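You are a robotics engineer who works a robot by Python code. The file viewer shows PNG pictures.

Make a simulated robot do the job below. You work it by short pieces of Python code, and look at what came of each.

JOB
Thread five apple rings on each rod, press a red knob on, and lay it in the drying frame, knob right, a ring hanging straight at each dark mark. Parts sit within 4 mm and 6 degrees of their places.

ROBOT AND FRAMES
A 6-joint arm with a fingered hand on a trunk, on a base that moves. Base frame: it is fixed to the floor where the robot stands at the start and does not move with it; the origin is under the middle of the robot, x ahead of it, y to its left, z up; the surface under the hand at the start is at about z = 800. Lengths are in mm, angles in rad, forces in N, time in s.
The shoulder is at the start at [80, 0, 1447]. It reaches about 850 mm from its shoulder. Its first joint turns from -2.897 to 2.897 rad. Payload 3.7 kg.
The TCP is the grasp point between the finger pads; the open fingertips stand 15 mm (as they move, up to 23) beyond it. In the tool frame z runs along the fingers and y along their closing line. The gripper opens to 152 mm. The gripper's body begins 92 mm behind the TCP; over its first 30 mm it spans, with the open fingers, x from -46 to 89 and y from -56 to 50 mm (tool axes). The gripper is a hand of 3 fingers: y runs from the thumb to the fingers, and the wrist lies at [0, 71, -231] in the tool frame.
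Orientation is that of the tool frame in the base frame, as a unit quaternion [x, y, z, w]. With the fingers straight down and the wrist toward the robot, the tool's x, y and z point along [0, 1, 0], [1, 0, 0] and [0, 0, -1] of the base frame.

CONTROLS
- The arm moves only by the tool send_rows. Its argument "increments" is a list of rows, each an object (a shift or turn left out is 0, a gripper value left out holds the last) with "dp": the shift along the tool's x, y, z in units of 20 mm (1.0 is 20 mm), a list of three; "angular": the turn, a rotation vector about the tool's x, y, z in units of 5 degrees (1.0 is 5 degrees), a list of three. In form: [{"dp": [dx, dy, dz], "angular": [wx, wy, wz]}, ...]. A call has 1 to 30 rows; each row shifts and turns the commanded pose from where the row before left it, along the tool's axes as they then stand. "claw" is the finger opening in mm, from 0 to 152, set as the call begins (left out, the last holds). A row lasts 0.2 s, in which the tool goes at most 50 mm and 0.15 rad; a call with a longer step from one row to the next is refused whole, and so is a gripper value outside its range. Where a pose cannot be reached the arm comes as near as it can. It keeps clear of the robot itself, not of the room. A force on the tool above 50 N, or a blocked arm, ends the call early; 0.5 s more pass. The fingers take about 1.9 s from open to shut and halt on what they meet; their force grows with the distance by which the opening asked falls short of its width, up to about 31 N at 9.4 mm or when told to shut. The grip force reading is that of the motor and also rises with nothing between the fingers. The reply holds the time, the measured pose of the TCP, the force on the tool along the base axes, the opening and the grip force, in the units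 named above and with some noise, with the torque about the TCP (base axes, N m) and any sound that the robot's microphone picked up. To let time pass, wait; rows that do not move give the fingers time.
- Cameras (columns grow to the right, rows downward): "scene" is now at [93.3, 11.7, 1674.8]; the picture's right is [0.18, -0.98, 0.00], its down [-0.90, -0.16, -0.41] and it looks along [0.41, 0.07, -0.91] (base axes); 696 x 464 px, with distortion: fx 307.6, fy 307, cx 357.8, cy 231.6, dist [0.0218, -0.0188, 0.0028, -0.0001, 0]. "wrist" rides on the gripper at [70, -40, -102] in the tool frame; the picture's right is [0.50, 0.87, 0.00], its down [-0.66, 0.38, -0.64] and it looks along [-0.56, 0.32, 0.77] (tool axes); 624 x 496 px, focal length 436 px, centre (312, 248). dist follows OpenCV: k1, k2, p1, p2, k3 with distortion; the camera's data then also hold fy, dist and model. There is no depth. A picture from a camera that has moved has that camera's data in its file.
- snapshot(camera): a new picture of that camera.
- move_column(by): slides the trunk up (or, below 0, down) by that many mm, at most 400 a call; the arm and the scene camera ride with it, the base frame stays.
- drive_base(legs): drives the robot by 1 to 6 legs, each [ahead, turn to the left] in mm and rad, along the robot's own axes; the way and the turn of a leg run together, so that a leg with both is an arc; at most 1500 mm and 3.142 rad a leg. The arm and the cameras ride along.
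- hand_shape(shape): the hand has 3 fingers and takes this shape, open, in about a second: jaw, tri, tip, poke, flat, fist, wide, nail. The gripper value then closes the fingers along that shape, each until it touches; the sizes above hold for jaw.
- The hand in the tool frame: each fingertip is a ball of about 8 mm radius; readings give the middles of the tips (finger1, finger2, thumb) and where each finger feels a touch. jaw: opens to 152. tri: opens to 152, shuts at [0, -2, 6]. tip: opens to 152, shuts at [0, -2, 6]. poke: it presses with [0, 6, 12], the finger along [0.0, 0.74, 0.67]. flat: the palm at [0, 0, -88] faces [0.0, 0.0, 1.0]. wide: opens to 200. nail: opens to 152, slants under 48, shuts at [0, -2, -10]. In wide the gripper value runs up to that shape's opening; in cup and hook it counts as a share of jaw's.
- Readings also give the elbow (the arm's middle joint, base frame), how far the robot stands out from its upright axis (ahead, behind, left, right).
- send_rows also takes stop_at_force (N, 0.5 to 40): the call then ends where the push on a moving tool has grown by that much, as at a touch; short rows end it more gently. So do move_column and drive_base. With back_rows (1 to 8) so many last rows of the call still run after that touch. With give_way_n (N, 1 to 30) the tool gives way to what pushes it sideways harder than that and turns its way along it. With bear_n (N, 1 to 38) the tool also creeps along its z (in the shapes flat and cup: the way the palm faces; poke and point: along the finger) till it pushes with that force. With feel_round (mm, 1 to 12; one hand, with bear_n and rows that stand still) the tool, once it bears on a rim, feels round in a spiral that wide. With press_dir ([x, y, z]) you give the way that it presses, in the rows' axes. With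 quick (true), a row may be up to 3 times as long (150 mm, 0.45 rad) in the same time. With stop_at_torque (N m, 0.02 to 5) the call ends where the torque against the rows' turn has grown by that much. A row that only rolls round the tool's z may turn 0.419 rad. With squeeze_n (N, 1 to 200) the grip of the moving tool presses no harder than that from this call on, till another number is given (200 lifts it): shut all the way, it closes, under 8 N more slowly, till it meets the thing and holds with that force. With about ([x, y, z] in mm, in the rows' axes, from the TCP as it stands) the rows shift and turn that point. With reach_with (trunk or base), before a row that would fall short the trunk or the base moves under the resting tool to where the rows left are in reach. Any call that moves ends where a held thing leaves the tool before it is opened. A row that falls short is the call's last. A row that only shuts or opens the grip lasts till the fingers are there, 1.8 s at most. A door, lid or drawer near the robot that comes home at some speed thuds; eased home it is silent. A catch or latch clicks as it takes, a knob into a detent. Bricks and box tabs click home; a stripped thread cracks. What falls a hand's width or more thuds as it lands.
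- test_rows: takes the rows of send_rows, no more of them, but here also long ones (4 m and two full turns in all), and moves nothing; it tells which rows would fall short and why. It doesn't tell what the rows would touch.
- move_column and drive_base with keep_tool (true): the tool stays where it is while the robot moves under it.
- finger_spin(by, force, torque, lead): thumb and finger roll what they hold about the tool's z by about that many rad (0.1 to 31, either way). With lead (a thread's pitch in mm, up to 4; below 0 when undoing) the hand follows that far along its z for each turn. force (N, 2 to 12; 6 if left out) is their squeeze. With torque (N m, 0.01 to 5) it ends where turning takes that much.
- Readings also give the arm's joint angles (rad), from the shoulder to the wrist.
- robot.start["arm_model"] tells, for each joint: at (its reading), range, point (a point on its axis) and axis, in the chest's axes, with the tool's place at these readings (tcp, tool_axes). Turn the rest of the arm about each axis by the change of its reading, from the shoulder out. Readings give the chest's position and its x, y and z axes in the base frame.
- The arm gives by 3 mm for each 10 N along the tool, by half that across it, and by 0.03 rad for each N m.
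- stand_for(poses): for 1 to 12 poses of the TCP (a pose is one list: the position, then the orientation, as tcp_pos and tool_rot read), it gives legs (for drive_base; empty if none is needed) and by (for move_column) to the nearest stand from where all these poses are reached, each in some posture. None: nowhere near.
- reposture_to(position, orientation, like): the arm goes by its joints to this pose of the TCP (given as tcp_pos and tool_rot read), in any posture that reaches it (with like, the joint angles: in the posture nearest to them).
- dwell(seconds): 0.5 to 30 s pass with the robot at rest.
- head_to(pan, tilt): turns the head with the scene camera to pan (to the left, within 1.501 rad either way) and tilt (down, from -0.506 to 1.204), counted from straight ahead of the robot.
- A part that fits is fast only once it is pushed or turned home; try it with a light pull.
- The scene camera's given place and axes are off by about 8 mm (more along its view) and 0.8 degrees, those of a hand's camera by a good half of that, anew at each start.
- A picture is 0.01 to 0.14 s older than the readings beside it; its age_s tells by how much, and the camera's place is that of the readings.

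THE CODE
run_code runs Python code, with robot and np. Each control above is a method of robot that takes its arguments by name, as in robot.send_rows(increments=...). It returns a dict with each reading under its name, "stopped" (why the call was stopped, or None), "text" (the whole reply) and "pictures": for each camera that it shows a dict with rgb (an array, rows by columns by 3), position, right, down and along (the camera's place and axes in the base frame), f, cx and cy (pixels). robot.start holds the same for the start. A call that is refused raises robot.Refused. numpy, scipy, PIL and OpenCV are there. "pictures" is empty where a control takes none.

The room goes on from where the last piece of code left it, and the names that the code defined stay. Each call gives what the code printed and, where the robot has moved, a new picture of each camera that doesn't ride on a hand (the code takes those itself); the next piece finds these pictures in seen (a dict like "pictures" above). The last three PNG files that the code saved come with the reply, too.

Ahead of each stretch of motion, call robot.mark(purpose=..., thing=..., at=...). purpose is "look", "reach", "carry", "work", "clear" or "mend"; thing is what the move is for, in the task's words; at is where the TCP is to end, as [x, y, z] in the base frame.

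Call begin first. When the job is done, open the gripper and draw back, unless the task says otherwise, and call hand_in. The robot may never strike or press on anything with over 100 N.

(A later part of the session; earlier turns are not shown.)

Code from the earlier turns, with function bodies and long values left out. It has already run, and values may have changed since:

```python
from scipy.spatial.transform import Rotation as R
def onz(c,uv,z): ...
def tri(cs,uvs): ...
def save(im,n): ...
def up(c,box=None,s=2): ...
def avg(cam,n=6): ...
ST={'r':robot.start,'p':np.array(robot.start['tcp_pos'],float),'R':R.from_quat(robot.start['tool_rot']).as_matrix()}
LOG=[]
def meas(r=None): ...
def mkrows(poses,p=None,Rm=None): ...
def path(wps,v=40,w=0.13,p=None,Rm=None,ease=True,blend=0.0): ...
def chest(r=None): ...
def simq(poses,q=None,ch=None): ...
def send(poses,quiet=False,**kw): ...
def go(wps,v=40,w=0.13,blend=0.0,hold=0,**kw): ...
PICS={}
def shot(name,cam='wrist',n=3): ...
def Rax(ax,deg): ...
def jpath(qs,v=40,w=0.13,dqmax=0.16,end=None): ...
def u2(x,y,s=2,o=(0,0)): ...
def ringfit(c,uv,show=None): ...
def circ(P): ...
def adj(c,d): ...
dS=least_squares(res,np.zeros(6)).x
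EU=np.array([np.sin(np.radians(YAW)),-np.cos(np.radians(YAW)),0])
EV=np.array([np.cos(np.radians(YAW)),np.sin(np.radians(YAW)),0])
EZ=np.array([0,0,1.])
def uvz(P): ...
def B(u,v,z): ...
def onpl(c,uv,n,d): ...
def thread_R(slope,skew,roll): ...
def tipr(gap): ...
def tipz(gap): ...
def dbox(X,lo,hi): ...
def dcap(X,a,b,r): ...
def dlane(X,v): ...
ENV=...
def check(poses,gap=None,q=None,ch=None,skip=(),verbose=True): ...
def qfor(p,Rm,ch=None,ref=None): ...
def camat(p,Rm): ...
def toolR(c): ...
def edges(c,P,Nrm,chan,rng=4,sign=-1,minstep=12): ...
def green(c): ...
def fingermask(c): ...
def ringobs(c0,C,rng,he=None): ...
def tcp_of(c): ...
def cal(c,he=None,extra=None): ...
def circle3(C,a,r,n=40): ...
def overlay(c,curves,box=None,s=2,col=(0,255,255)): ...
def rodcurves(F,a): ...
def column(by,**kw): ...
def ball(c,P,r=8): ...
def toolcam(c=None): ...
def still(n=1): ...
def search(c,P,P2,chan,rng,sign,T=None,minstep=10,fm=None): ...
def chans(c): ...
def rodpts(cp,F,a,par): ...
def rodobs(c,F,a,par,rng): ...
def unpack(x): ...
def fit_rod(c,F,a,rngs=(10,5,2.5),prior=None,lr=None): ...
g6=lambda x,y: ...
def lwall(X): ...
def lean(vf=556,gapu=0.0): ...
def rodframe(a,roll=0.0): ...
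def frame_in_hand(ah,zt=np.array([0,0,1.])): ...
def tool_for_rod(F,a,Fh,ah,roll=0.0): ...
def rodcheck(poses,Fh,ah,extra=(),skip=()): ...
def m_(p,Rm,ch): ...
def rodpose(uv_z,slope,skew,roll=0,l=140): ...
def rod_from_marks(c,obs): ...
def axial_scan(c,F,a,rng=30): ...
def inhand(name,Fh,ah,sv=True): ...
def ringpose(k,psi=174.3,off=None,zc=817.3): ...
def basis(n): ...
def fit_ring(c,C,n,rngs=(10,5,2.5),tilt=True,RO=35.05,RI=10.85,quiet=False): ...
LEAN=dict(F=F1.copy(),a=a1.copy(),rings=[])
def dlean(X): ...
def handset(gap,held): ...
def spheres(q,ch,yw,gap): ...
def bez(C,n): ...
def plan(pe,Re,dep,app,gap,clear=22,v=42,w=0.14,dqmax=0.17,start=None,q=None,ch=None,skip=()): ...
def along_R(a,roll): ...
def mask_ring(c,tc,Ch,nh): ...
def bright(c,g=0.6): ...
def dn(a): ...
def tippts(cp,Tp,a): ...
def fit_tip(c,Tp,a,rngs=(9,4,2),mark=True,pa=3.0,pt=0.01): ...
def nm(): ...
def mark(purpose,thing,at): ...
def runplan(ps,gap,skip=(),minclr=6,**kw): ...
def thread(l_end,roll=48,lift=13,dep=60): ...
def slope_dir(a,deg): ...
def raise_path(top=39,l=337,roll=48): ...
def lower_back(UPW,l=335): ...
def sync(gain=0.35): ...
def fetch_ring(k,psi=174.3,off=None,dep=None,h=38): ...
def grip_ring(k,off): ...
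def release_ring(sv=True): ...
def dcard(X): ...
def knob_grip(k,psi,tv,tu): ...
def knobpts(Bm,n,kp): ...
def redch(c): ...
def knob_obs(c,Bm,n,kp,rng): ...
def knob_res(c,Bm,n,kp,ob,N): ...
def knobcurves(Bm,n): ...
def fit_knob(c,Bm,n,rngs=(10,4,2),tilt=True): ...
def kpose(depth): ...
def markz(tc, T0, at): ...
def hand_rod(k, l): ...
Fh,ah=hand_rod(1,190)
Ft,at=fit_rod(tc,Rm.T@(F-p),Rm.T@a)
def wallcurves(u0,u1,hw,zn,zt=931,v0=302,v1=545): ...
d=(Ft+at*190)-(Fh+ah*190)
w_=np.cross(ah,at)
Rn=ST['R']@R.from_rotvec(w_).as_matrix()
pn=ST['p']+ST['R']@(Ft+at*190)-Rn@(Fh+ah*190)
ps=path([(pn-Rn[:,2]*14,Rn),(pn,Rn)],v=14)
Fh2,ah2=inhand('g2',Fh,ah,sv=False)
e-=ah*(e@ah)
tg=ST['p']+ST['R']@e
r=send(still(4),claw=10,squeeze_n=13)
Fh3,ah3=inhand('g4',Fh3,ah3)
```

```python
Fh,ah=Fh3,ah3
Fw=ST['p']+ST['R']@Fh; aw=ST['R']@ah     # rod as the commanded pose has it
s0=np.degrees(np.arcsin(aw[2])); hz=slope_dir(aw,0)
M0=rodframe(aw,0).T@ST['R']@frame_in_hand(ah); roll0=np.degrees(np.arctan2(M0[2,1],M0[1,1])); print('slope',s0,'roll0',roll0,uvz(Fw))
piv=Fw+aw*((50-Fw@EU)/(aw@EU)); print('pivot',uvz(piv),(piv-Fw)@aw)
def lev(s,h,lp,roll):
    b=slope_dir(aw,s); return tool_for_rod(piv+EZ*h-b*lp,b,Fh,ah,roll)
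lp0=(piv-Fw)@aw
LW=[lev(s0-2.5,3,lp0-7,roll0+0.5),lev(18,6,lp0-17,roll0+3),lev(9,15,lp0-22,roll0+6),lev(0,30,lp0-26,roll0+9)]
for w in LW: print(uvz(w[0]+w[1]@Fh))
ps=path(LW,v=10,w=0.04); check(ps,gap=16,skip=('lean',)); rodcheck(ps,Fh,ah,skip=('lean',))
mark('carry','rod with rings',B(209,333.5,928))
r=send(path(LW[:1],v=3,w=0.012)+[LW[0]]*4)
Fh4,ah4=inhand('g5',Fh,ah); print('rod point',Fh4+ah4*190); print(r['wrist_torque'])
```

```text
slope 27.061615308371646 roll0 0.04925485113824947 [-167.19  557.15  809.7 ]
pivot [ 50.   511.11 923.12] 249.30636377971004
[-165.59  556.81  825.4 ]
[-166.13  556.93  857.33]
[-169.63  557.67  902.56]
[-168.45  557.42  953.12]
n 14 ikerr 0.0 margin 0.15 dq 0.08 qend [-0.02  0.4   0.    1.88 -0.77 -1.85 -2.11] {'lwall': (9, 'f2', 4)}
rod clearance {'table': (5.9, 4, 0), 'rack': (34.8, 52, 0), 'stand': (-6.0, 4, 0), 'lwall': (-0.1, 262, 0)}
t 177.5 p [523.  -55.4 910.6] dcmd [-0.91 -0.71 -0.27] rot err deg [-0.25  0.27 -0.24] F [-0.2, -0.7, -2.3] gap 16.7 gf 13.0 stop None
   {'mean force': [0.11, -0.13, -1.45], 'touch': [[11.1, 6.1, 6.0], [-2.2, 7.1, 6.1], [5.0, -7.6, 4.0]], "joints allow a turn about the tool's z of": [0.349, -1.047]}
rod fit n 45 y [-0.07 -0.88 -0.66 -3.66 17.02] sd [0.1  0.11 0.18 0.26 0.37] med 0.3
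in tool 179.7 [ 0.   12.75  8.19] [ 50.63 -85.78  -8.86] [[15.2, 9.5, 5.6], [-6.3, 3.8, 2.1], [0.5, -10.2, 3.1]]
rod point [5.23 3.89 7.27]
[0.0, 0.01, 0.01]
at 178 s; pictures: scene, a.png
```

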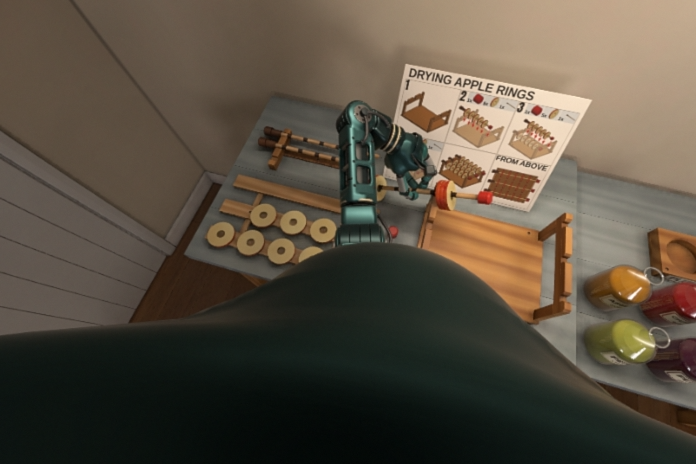

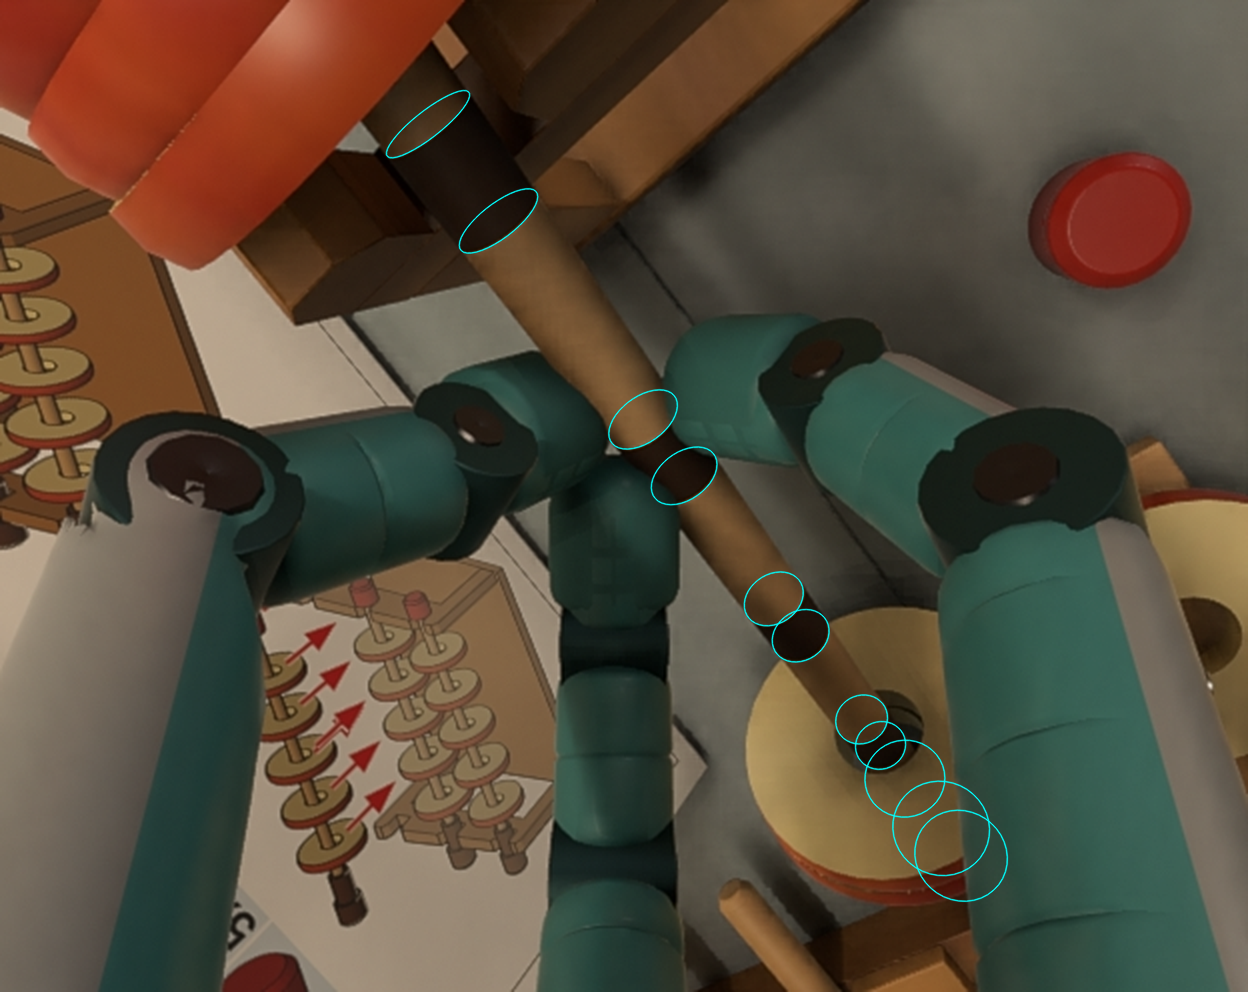

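```python
import time
t0=time.time()
rs=[robot.snapshot(camera='wrist') for i in range(6)]
for r_ in rs: print({k:v for k,v in r_.items() if k not in('pictures','text')})
print(time.time()-t0); print(rs[-1]['text'])
S2_=avg('scene',8); Sc=adj(S2_,dS)
save(up(bright(Sc,0.7),(340,120,520,260),6),'b.png')
for t in LOG:
    if 'mean force' in t:
        L=dict(l.split(': ',1) for l in t.split('\n') if ': ' in l); print(L['clock'],L['mean force'],L['finger_gap'],L['grasp_force'],L['tcp_pos'])
```

```text
{'stopped': None, 'taken': ''}
{'stopped': None, 'taken': ''}
{'stopped': None, 'taken': ''}
{'stopped': None, 'taken': ''}
{'stopped': None, 'taken': ''}
{'stopped': None, 'taken': ''}
2.7558062076568604
taken
19.6 [-0.44, 0.11, 0.18] 9.6 0.0 [591.3, 290.1, 829.9]
24.0 [0.08, -0.35, -0.56] 0.0 25.2 [528.1, -18.2, 905.0]
30.1 [0.22, 0.1, 0.03] 4.4 20.0 [586.0, 303.4, 830.9]
36.9 [-1.89, 0.01, 0.55] 18.5 9.9 [592.9, 318.5, 832.4]
43.2 [-0.27, -0.54, 1.08] 18.0 9.8 [529.8, 5.7, 868.6]
44.4 [0.13, -0.05, 0.67] 43.5 0.1 [529.0, 5.1, 868.1]
49.9 [0.06, -0.26, 0.19] 66.0 5.7 [482.7, 158.6, 824.7]
58.1 [-0.04, 0.07, 0.04] 86.6 0.2 [494.6, -143.2, 940.1]
65.0 [-0.07, -0.11, 0.2] 65.9 5.9 [491.6, 244.1, 823.8]
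71.7 [-0.05, -0.05, -0.27] 86.6 0.0 [483.2, -171.0, 957.5]
78.8 [-0.25, -0.09, 0.21] 66.2 5.5 [500.1, 329.4, 824.4]
88.0 [0.07, -0.02, 0.43] 63.6 12.1 [585.3, 228.5, 816.4]
93.2 [-0.11, -0.26, 0.62] 79.2 0.0 [508.6, 272.1, 829.5]
95.3 [0.06, 0.05, -0.01] 64.8 11.9 [506.9, 272.6, 822.9]
105.3 [-0.32, -0.15, -0.43] 64.9 12.1 [491.6, -139.2, 1027.1]
108.7 [0.06, 0.04, -0.15] 87.4 0.1 [479.8, -179.6, 962.9]
116.8 [-1.41, 0.12, 0.34] 64.6 12.0 [509.7, 413.9, 822.7]
125.2 [-0.1, -0.15, -0.12] 87.2 0.0 [479.2, -184.1, 963.8]
133.5 [-0.12, 0.14, 0.04] 65.5 11.7 [423.7, 425.5, 825.1]
141.6 [0.06, -0.01, -0.08] 86.9 0.0 [477.7, -186.1, 963.0]
152.2 [-0.02, -0.14, -0.06] 25.4 21.7 [744.5, 83.5, 819.9]
162.9 [-0.09, 0.07, -0.16] 25.3 22.2 [467.8, -214.4, 984.6]
164.6 [0.21, -0.04, 0.29] 25.3 21.7 [470.3, -205.4, 979.2]
166.3 [-0.28, -1.23, 1.85] 26.0 21.8 [472.2, -200.1, 976.4]
167.6 [-0.1, -0.95, 1.13] 37.4 0.0 [472.7, -200.8, 975.9]
174.3 [0.05, -0.55, -0.12] 17.2 6.8 [524.0, -51.5, 902.2]
175.6 [0.03, -0.68, -0.06] 16.4 9.3 [524.0, -51.5, 902.2]
177.5 [0.11, -0.13, -1.45] 16.7 13.0 [523.0, -55.4, 910.6]
at 178 s; pictures: b.png
```

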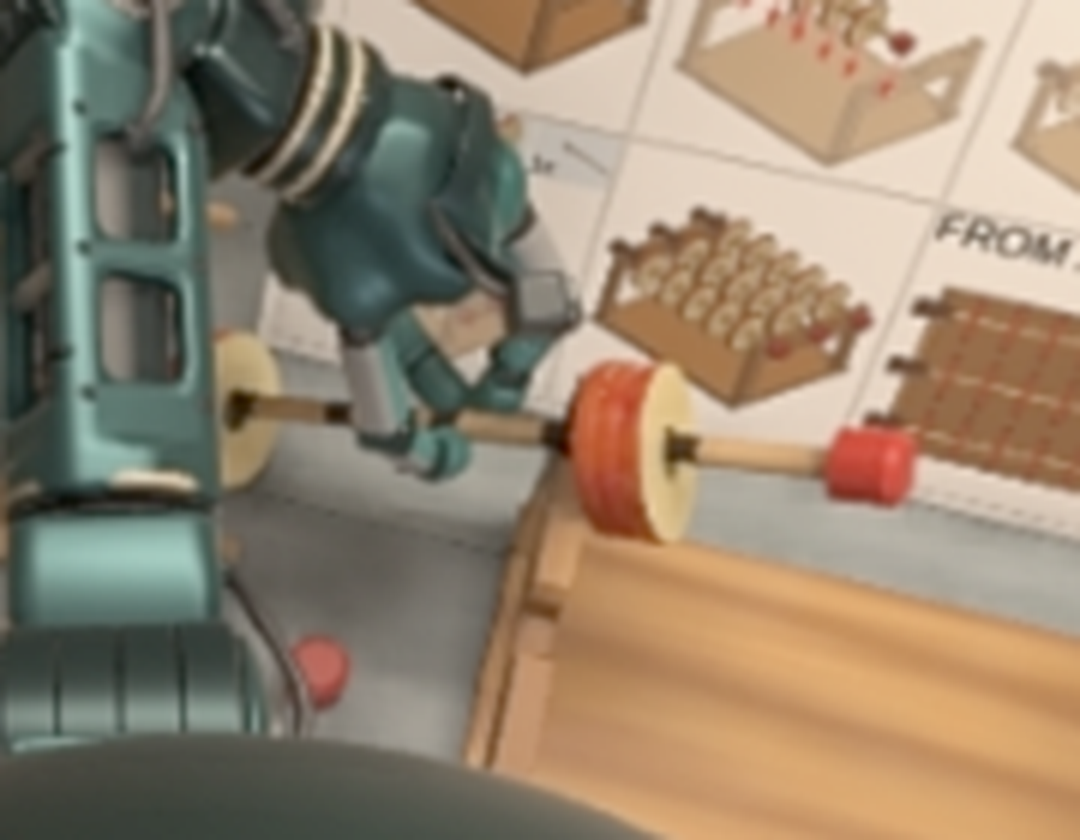

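```python
Gh=Fh4+ah4*190
Gw=ST['p']+ST['R']@Gh
axp=np.cross(EZ,hz)      # positive turn about this lowers the tip
def pitch(deg,dz=0,du=0):
    Rn=R.from_rotvec(axp*np.radians(deg)).as_matrix()@ST['R']; G=ST['p']+ST['R']@Gh+EZ*dz+hz*du
    return G-Rn@Gh,Rn
w=pitch(7,3,2); print(np.degrees(np.arcsin((w[1]@ah4)[2])))
r=send(path([w],v=4,w=0.025)+[w]*3)
Fh5,ah5=inhand('g6',Fh4,ah4); p,Rm=meas(); print('rod point',Fh5+ah5*190,'foot',uvz(p+Rm@Fh5),'slope',np.degrees(np.arcsin((Rm@ah5)[2]))); print(r['wrist_torque'])
```

```text
22.533171598515363
t 179.4 p [521.6 -59.  913.7] dcmd [-1.44 -1.58 -0.41] rot err deg [-0.08  0.17  0.01] F [0.4, 0.4, -1.9] gap 16.8 gf 12.9 stop None
   {'mean force': [0.17, -0.25, -1.44], 'touch': [[11.0, 6.0, 5.7], [-2.0, 5.9, 7.0], [5.0, -5.9, 4.1]], "joints allow a turn about the tool's z of": [0.349, -1.047]}
rod fit n 49 y [ 0.05 -0.2   0.03 -2.22  2.36] sd [0.11 0.11 0.17 0.25 0.32] med 0.34
in tool 179.5 [ 0.   12.94  8.28] [ 51.3  -85.23 -10.23] [[15.7, 8.9, 5.8], [-6.3, 3.8, 2.1], [0.5, -10.2, 3.1]]
rod point [5.41 3.95 7.2 ] foot [-163.06  556.13  831.  ] slope 23.44263043764933
[-0.01, -0.02, 0.02]
at 179 s; pictures: scene, a.png
```

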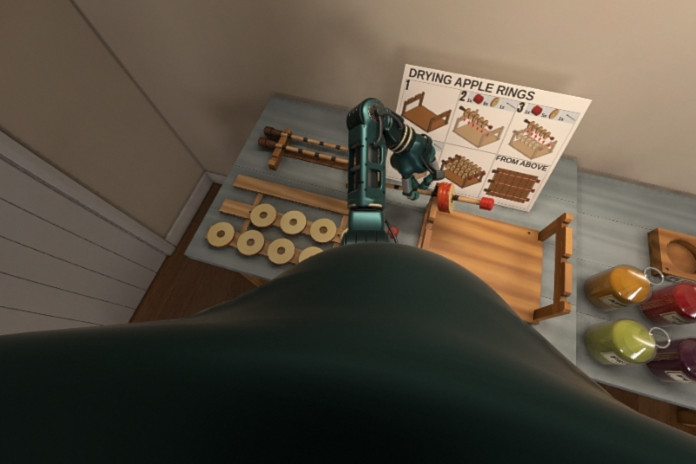

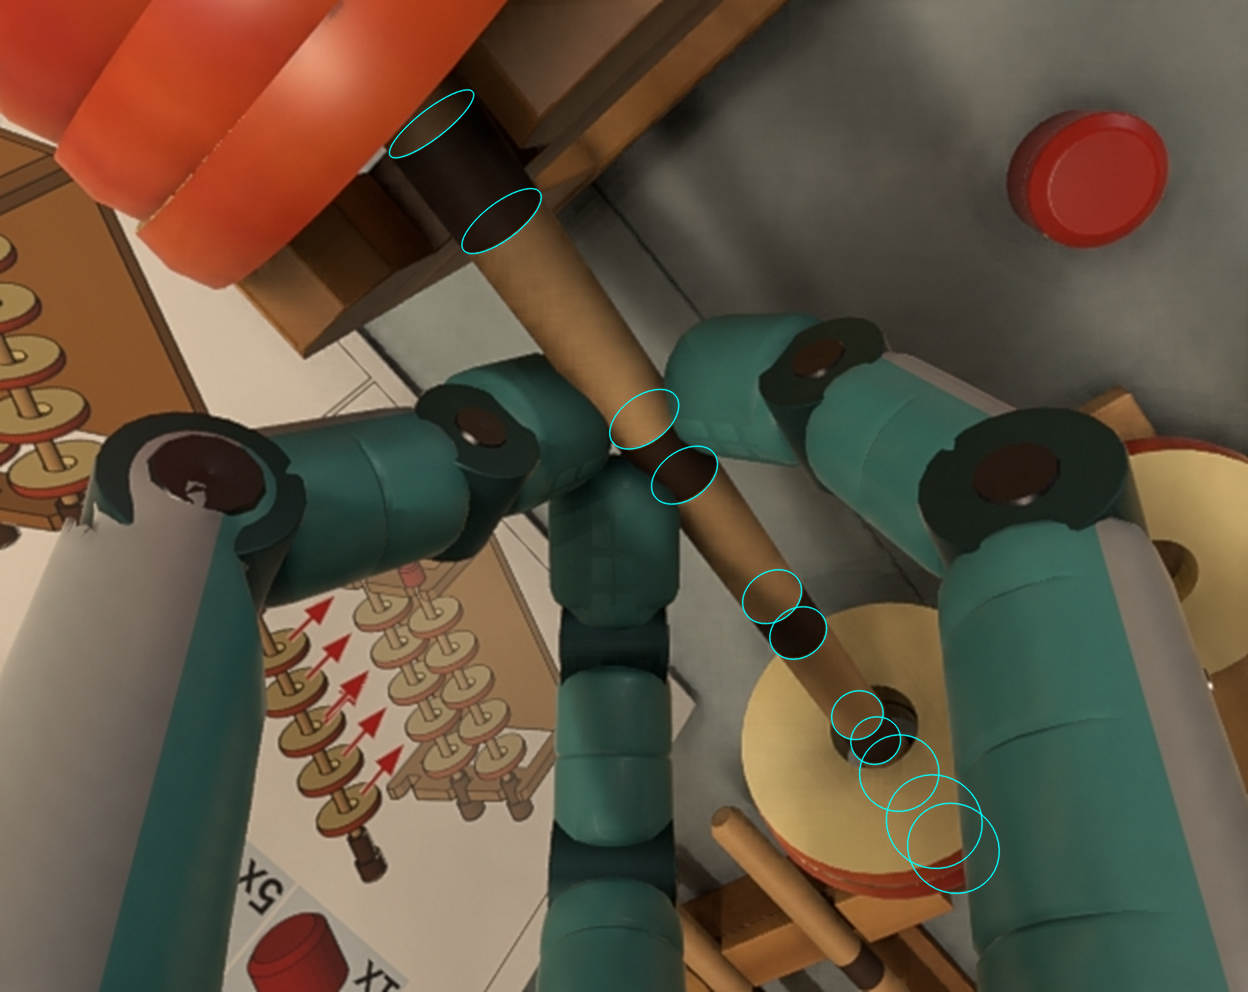

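```python
Fh,ah=Fh5,ah5; Gh=Fh+ah*190
G0=ST['p']+ST['R']@Gh; aw=ST['R']@ah; print(uvz(G0))
M0=rodframe(aw,0).T@ST['R']@frame_in_hand(ah); roll0=np.degrees(np.arctan2(M0[2,1],M0[1,1])); print(roll0)
def gpose(G,b,roll): return tool_for_rod(G-b*190,b,Fh,ah,roll)
LW=[gpose(G0+EZ*10+hz*1,slope_dir(aw,15),roll0+2),gpose(G0+EZ*22+hz*3,slope_dir(aw,7),roll0+5),gpose(G0+EZ*38+hz*9,slope_dir(aw,0),roll0+8)]
ps=path(LW,v=8,w=0.035); check(ps,gap=12,skip=('lean',)); rodcheck(ps,Fh,ah,skip=('lean',))
r=send(ps+[ps[-1]]*2)
Fh6,ah6=inhand('g7',Fh,ah); p,Rm=meas(); print('rod point',Fh6+ah6*190,'foot',uvz(p+Rm@Fh6),'slope',np.degrees(np.arcsin((Rm@ah6)[2]))); print(r['wrist_torque'])
```

```text
[  5.33 519.38 906.98]
0.7659331771223851
n 14 ikerr 0.04 margin 0.16 dq 0.04 qend [ 0.03  0.38  0.    1.9  -0.65 -1.84 -2.08] {'lwall': (10, 'f2', 4)}
rod clearance {'table': (24.9, 4, 0), 'rack': (39.6, 16, 0), 'stand': (-0.2, 4, 0), 'lwall': (-1.6, 256, 0)}
t 182.7 p [514.9 -69.6 954.4] dcmd [-3.47 -1.14  1.38] rot err deg [-0.27 -0.07 -0.11] F [-0.1, 0.1, -1.2] gap 16.7 gf 13.1 stop None
   {'mean force': [-0.12, -0.32, -1.93], 'touch': [[10.9, 5.8, 6.4], [-2.0, 6.3, 8.0], [4.6, -5.4, 4.0]], "joints allow a turn about the tool's z of": [0.175, -1.047]}
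rod fit n 48 y [-0.13  0.04 -0.19 -0.28  1.36] sd [0.19 0.14 0.24 0.26 0.39] med 0.22
in tool 179.6 [ 0.   12.94  8.54] [ 51.27 -85.16 -10.92] [[16.4, 8.8, 7.2], [-6.6, 4.0, 1.5], [0.8, -8.9, 3.2]]
rod point [5.35 4.05 7.4 ] foot [-169.72  556.51  944.09] slope 0.6241672079066592
[-0.02, -0.03, 0.0]
at 183 s; pictures: scene, a.png
```

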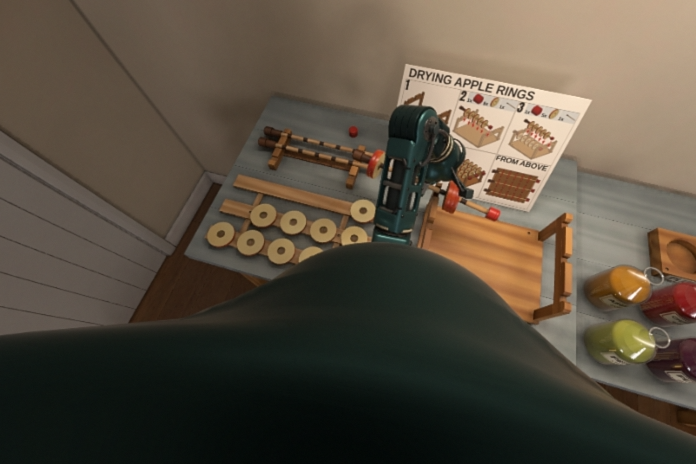

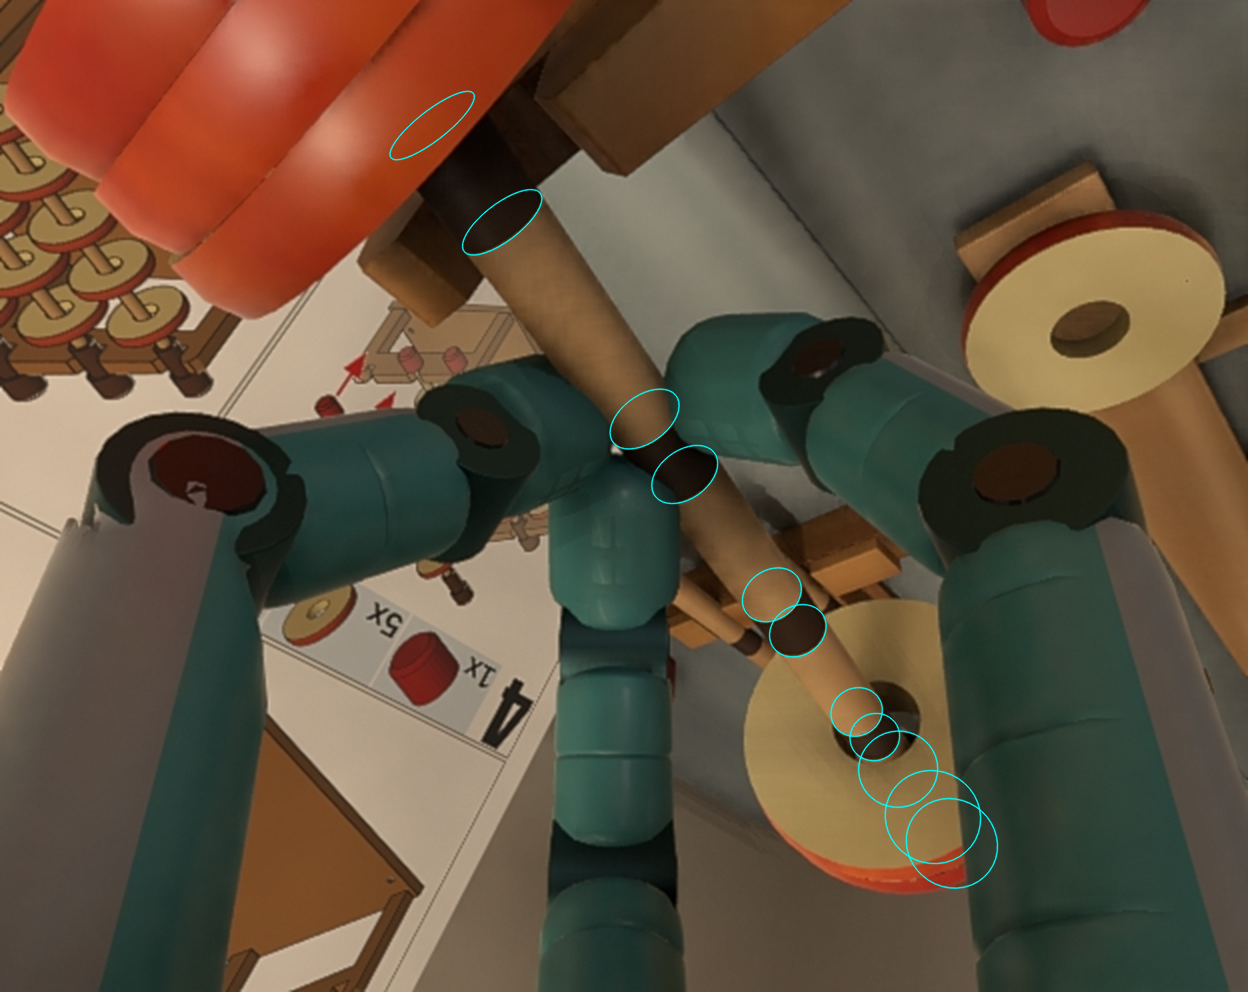

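```python
Fh,ah=Fh6,ah6; Gh=Fh+ah*190; LEAN['F']=None; sync(0.7)
def sk(deg): return np.cos(np.radians(deg))*EU-np.sin(np.radians(deg))*EV
def ringcheck(ps,ls):
    best={}; t=np.linspace(0,6.28,16)
    for i,(p,Rm) in enumerate(ps):
        b=Rm@ah; e2=np.cross(EZ,b); e2/=np.linalg.norm(e2); e3=np.cross(b,e2)
        X=np.vstack([uvz(p+Rm@Fh+b*(l+s)-e3*4.85+35*(np.cos(t)[:,None]*e2+np.sin(t)[:,None]*e3)) for l in ls for s in (-5,5)])
        for k,fn in ENV.items():
            d=fn(X).min()
            if k not in best or d<best[k][0]: best[k]=(round(float(d),1),i)
    print('ring clearance',{k:v for k,v in best.items() if v[0]<30})
CW=[gpose(B(36,508,976),sk(10),10),gpose(B(125,415,984),sk(5),8),gpose(B(207,338,982),sk(0.3),4),gpose(B(209,333.5,948),sk(0),3)]
ps=path(CW,v=18,w=0.05,blend=0.7); check(ps,gap=12); rodcheck(ps,Fh,ah); ringcheck(ps,[61,72,255,266,277])
t=robot.test_rows(increments=mkrows(ps))['text']; print(t[:200])
r=send(ps+[ps[-1]]*2); sync(0.6)
Fh7,ah7=inhand('g8',Fh,ah,sv=False); p,Rm=meas(); print('rod point',Fh7+ah7*190,'foot',uvz(p+Rm@Fh7),'tip',uvz(p+Rm@(Fh7+ah7*335)))
c=cal(PICS['g8']); save(overlay(bright(c),wallcurves(50,64,11,912.5)),'a.png')
Sc=adj(avg('scene',8),dS)
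save(overlay(bright(Sc,0.7),wallcurves(347,361,7,916.5)+[circle3(p+Rm@(Fh7+ah7*l),Rm@ah7,14) for l in (350.5,372)],(440,200,620,360),6),'b.png')
```

```text
n 19 ikerr 0.0 margin 0.05 dq 0.06 qend [ 0.82  0.16  0.    2.31 -0.11 -1.83 -2.86] {'lwall': (19, 'f2', 0)}
rod clearance {'lwall': (10.2, 34, 18), 'rwall': (13.0, 328, 18)}
ring clearance {'lwall': (8.8, 0)}
every row is in reach
fingertips at the last pose, as now bent (base frame): [[300.0, -241.0, 947.0], [323.0, -237.0, 955.0], [322.0, -251.0, 951.0]]
t 187.1 p [ 317.9 -244.3  955.1] dcmd [ 0.71 -1.08 -0.52] rot err deg [-0.15 -0.14 -0.18] F [0.0, -0.4, -2.0] gap 16.7 gf 12.8 stop None
   {'mean force': [0.37, 0.14, -2.07], 'touch': [[11.2, 6.6, 5.9], [-1.9, 6.7, 6.7], [3.5, -5.7, 3.8]], "joints allow a turn about the tool's z of": [0.524, -0.175]}
rod fit n 43 y [ 0.1  -0.13  0.04 -0.74  0.31] sd [0.21 0.17 0.25 0.35 0.41] med 0.27
in tool 179.3 [ 0.   13.1   8.52] [ 51.54 -84.97 -11.14] [[16.4, 8.8, 7.2], [-6.6, 4.0, 1.5], [0.8, -8.9, 3.2]]
rod point [5.5  4.03 7.33] foot [ 20.11 335.47 946.67] tip [355.1  333.25 948.16]
at 187 s; pictures: scene, a.png, b.png
```

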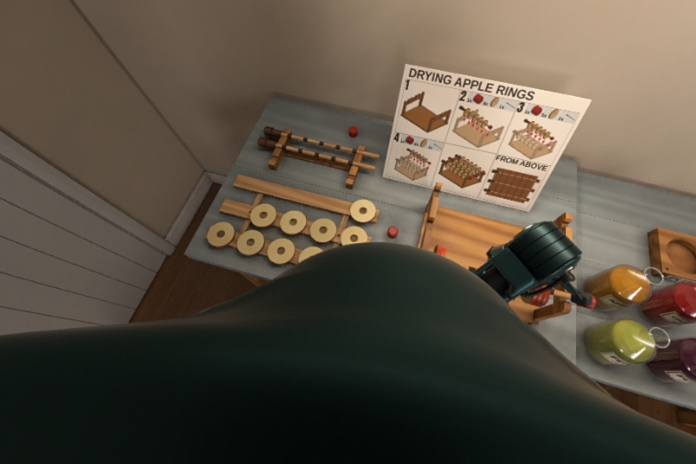

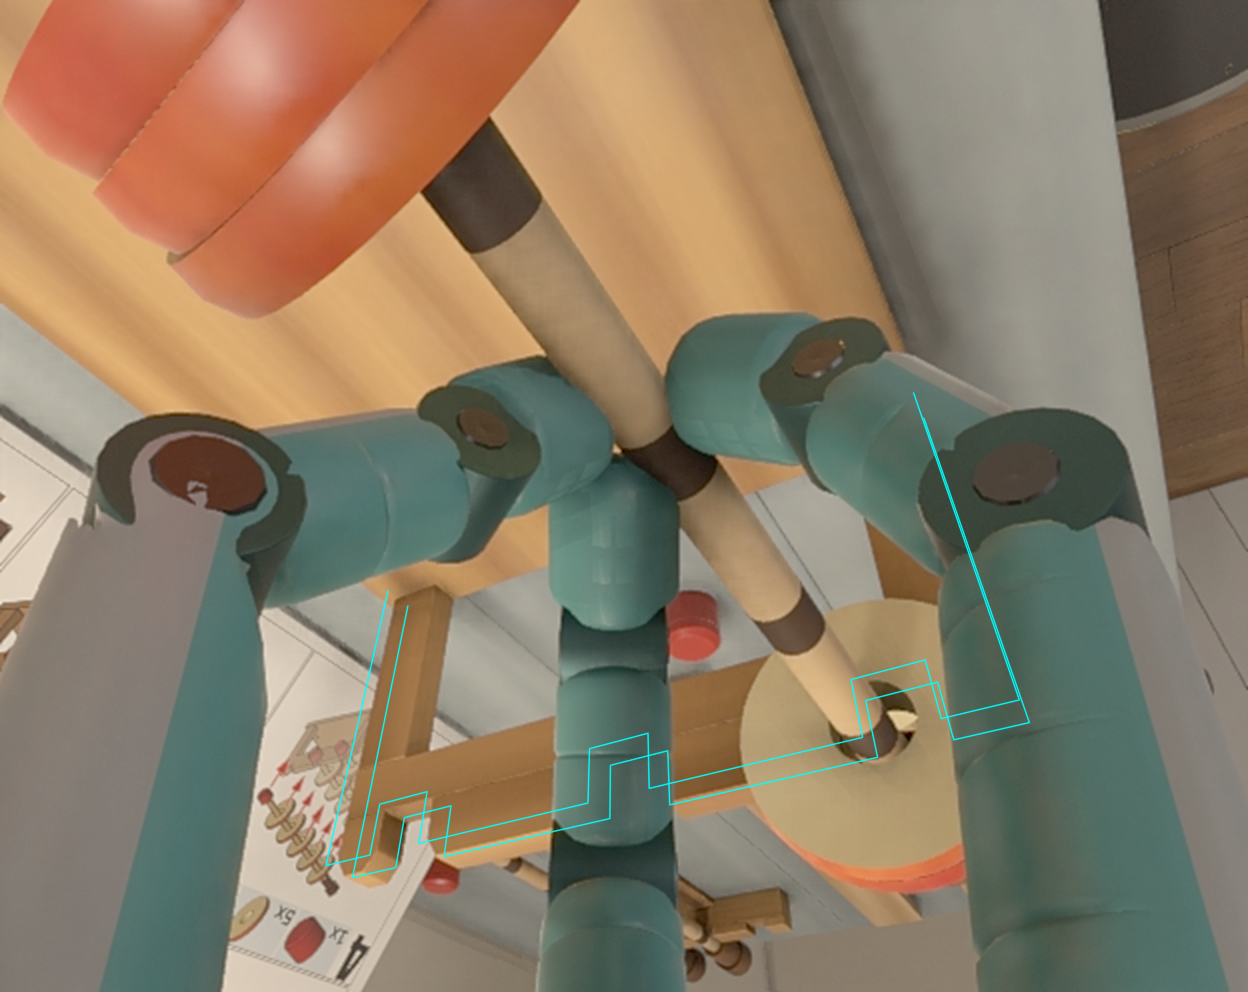

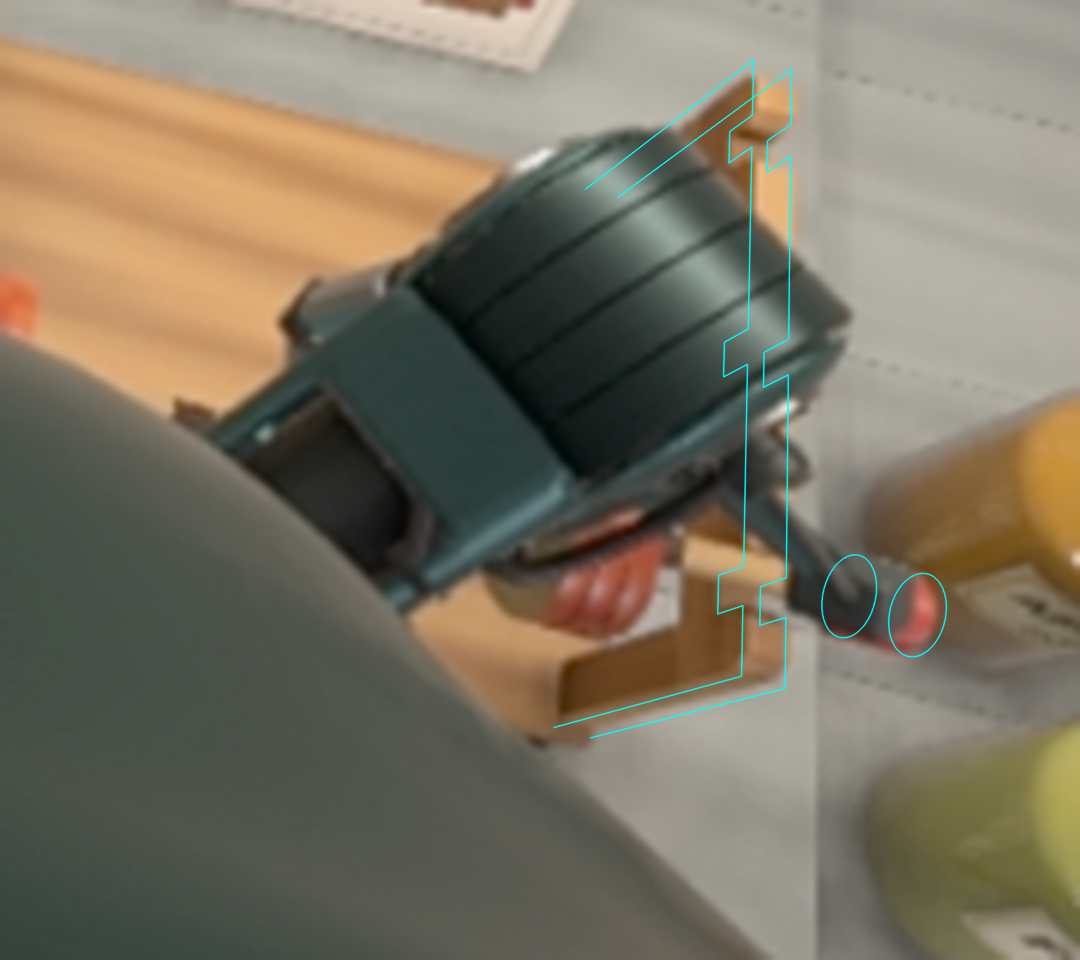

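```python
c=bright(cal(PICS['g8']),0.7)
save(up(c,(140,270,380,460),5),'a.png')
c=bright(cal(PICS['k3']),0.7)
save(overlay(c,wallcurves(50,64,11,912.5),None,2),'b.png')
c=bright(cal(PICS['g2']),0.5)
save(overlay(c,wallcurves(50,64,11,912.5),(30,0,430,200),3),'c.png')
```

```text
at 187 s; pictures: a.png, b.png, c.png
```

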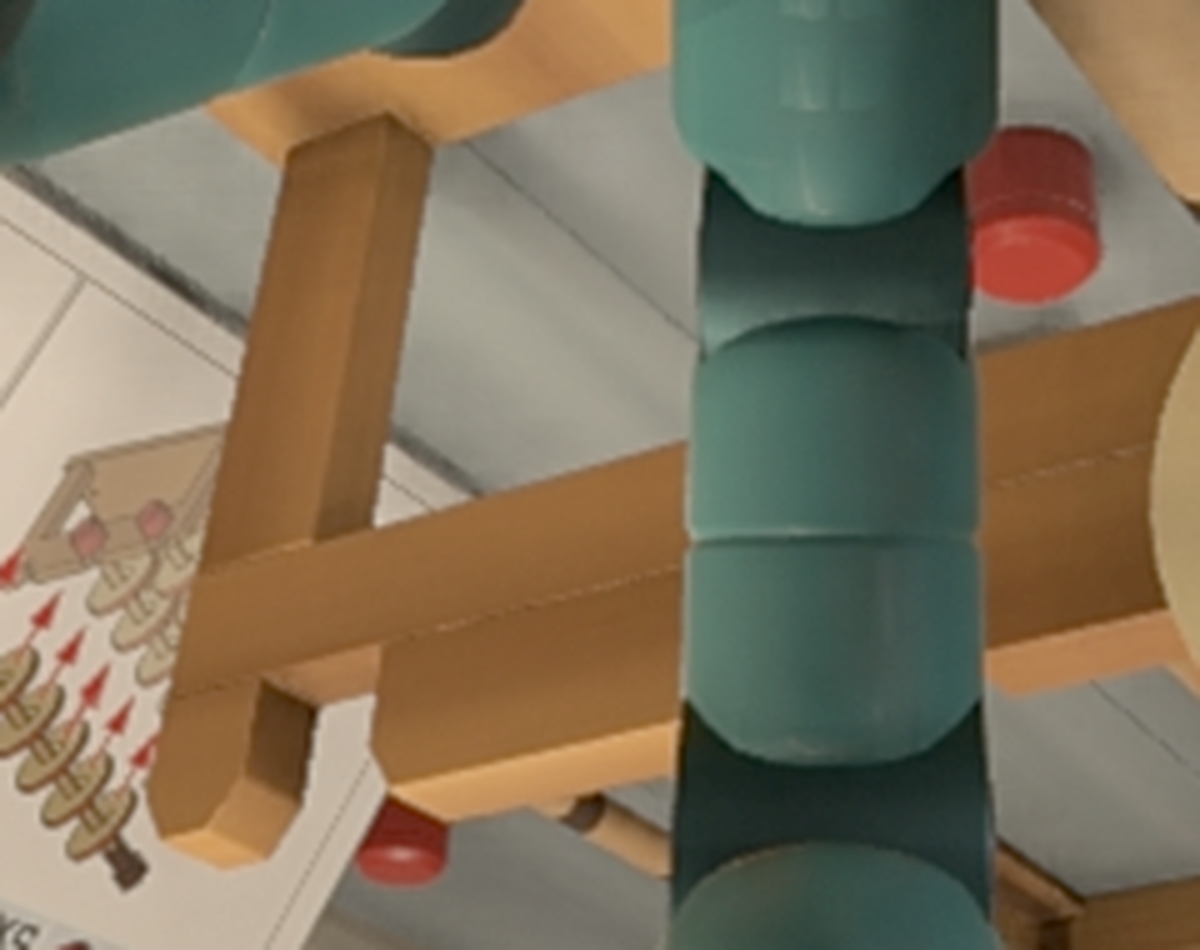

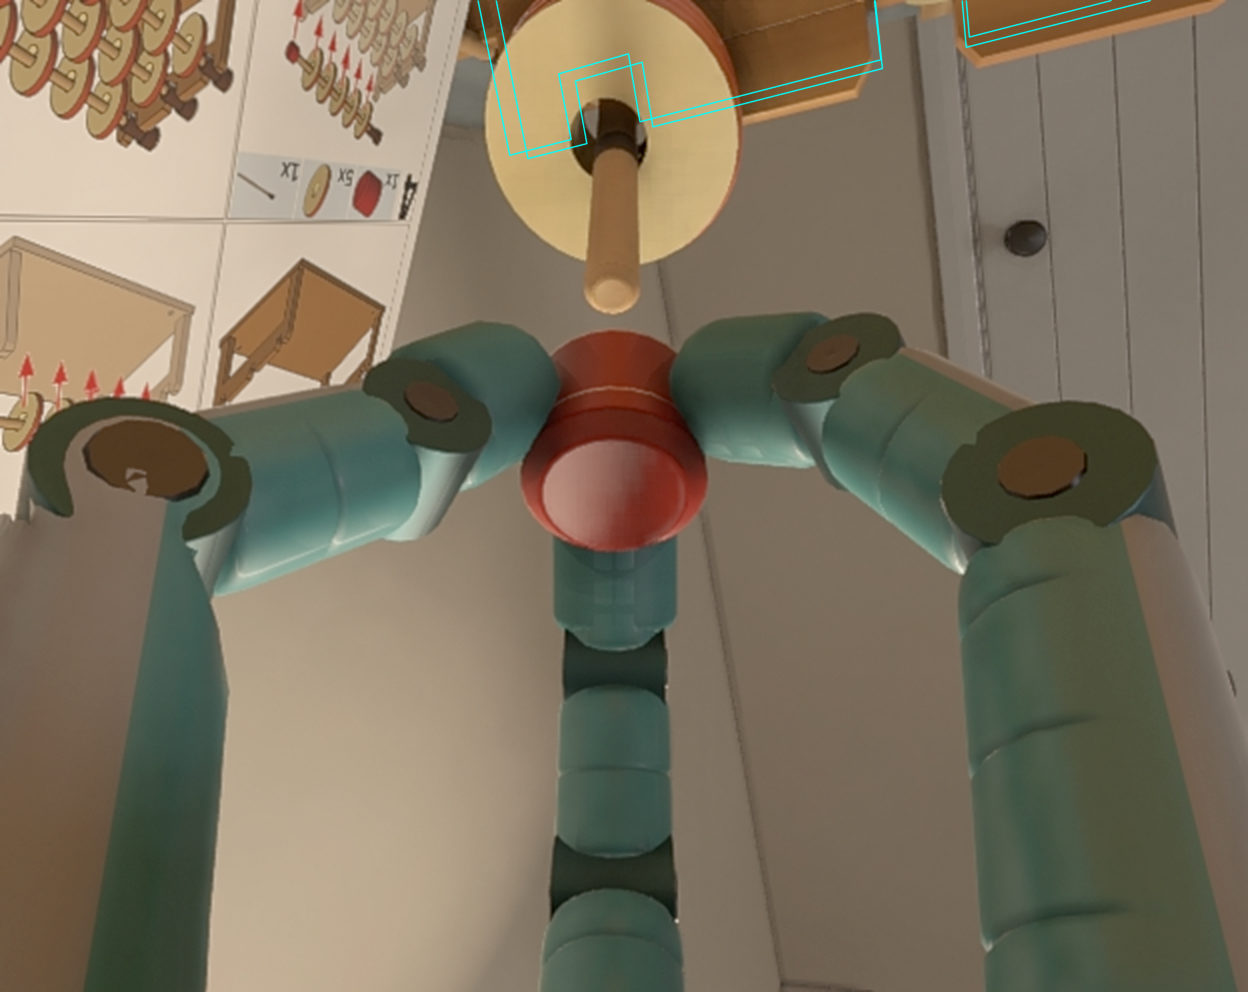

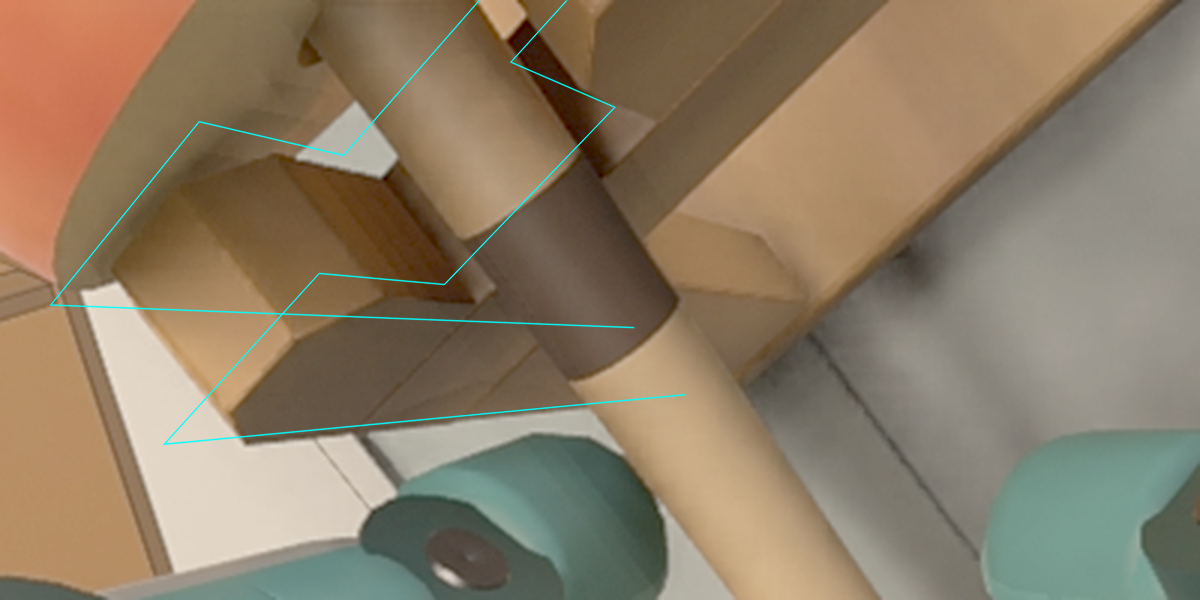

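```python
def px(o,s,X): return np.array(o)+(np.array(X,float)+0.5)/s-0.5
P8=dict(A=(262,682),B=(316,707),C=(246,772),D=(306,800),E=(207,827),F=(270,858),G=(165,840),H=(222,868),M=(445,820))
P2=dict(E=(182,187),F=(298,340),G=(113,268),H=(232,413),C=(278,155),D=(393,297),A=(385,180),B=(475,303),M=(597,15))
c8,c2=cal(PICS['g8']),cal(PICS['g2'])
for k in P8:
    X,e=tri([c8,c2],[px((140,270),5,P8[k]),px((30,0),3,P2[k])]); print(k,uvz(X),e)
for k,X in dict(J=(383,645),K=(371,745),L=(389,790),I=(149,795),post1=(287,153),post2=(387,115),under=(315,540)).items():
    print(k,[uvz(onpl(c8,px((140,270),5,X),EU,u)[0]) for u in (62,)])
```

```text
A [ 60.03 523.22 913.98] [array([ 1.7, -0.8]), array([-5. ,  0.4])]
B [ 47.34 523.84 913.22] [array([ 1.5, -0.6]), array([-4.3,  0.5])]
C [ 60.48 523.21 927.52] [array([ 1.1, -0.6]), array([-3.5,  0.3])]
D [ 46.97 523.31 927.12] [array([ 1.2, -0.6]), array([-4. ,  0.5])]
E [ 60.75 528.21 934.23] [array([ 1.4, -0.9]), array([-5.1,  0.4])]
F [ 46.89 528.45 934.41] [array([ 1.3, -0.8]), array([-4.6,  0.5])]
G [ 60.39 536.69 934.63] [array([ 1. , -0.6]), array([-3.5,  0.3])]
H [ 47.02 537.31 934.24] [array([ 1.5, -1. ]), array([-5.5,  0.7])]
M [ 47.03 495.95 934.76] [array([ 2. , -0.7]), array([-7. ,  0.7])]
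J [array([ 62.  , 500.57, 914.56])]
K [array([ 62.  , 499.99, 929.01])]
L [array([ 62.  , 495.58, 935.96])]
I [array([ 62.  , 540.88, 928.5 ])]
post1 [array([ 62.  , 541.13, 813.83])]
post2 [array([ 62.  , 518.38, 813.57])]
under [array([ 62.  , 517.33, 894.46])]
at 187 s; pictures: none, as the robot has not moved
```

```python
def edgeline(c,P0,P1,chan,rng,sign,out,n=25,minstep=6):
    P=P0+(P1-P0)*np.linspace(0,1,n)[:,None]; T=np.tile((P1-P0)/np.linalg.norm(P1-P0),(n,1))
    ob,nr,ok=search(c,P,P+out*0.5,chan,rng,sign,T,minstep,chans(c)['fm']); return ob[ok]
ch=chans(c8)
save(overlay(bright(c8,0.8),[np.array([B(47,300,813.5),B(361,300,813.5),B(361,543,813.5),B(47,543,813.5),B(47,300,813.5)])]),'a.png')
for nme,(P0,P1,out) in dict(front=(B(80,300,813.5),B(240,300,813.5),-EV),back=(B(150,543,813.5),B(260,543,813.5),EV),left=(B(47,350,813.5),B(47,510,813.5),-EU)).items():
    ob=edgeline(c8,P0,P1,ch['o'],12,-1,out); X=uvz(onz(c8,ob,813.5)); print(nme); print(X[:,:2].round(1).T)
print(uvz(onpl(c8,px((140,270),5,(1020,695)),EU,47)[0]))
```

```text
front
[[ 93.3 100.  106.6 113.3 119.9 126.6 133.3 139.9 146.6 153.2 159.9 166.6 173.2 179.9 186.5 193.2 199.8 206.4]
 [299.2 299.2 299.2 299.2 299.1 299.  299.  299.  298.8 298.9 299.  299.  298.9 298.8 298.7 298.8 298.9 298.5]]
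back
[[159.4 189.3 191.8 195.2 199.7 204.3 209.  213.6 218.2 222.8 227.4 232.  236.6 241.2]
 [555.4 534.4 540.9 545.2 545.3 545.4 545.1 545.2 545.2 545.1 545.2 545.3 545.2 545.1]]
left
[[ 49.6  49.6  49.3  49.9  49.8  50.1  50.4  50.3  49.7  49.8]
 [356.3 362.9 369.6 376.1 475.5 482.1 488.5 495.2 502.1 508.7]]
[ 47.   407.44 935.24]
at 187 s; pictures: a.png
```

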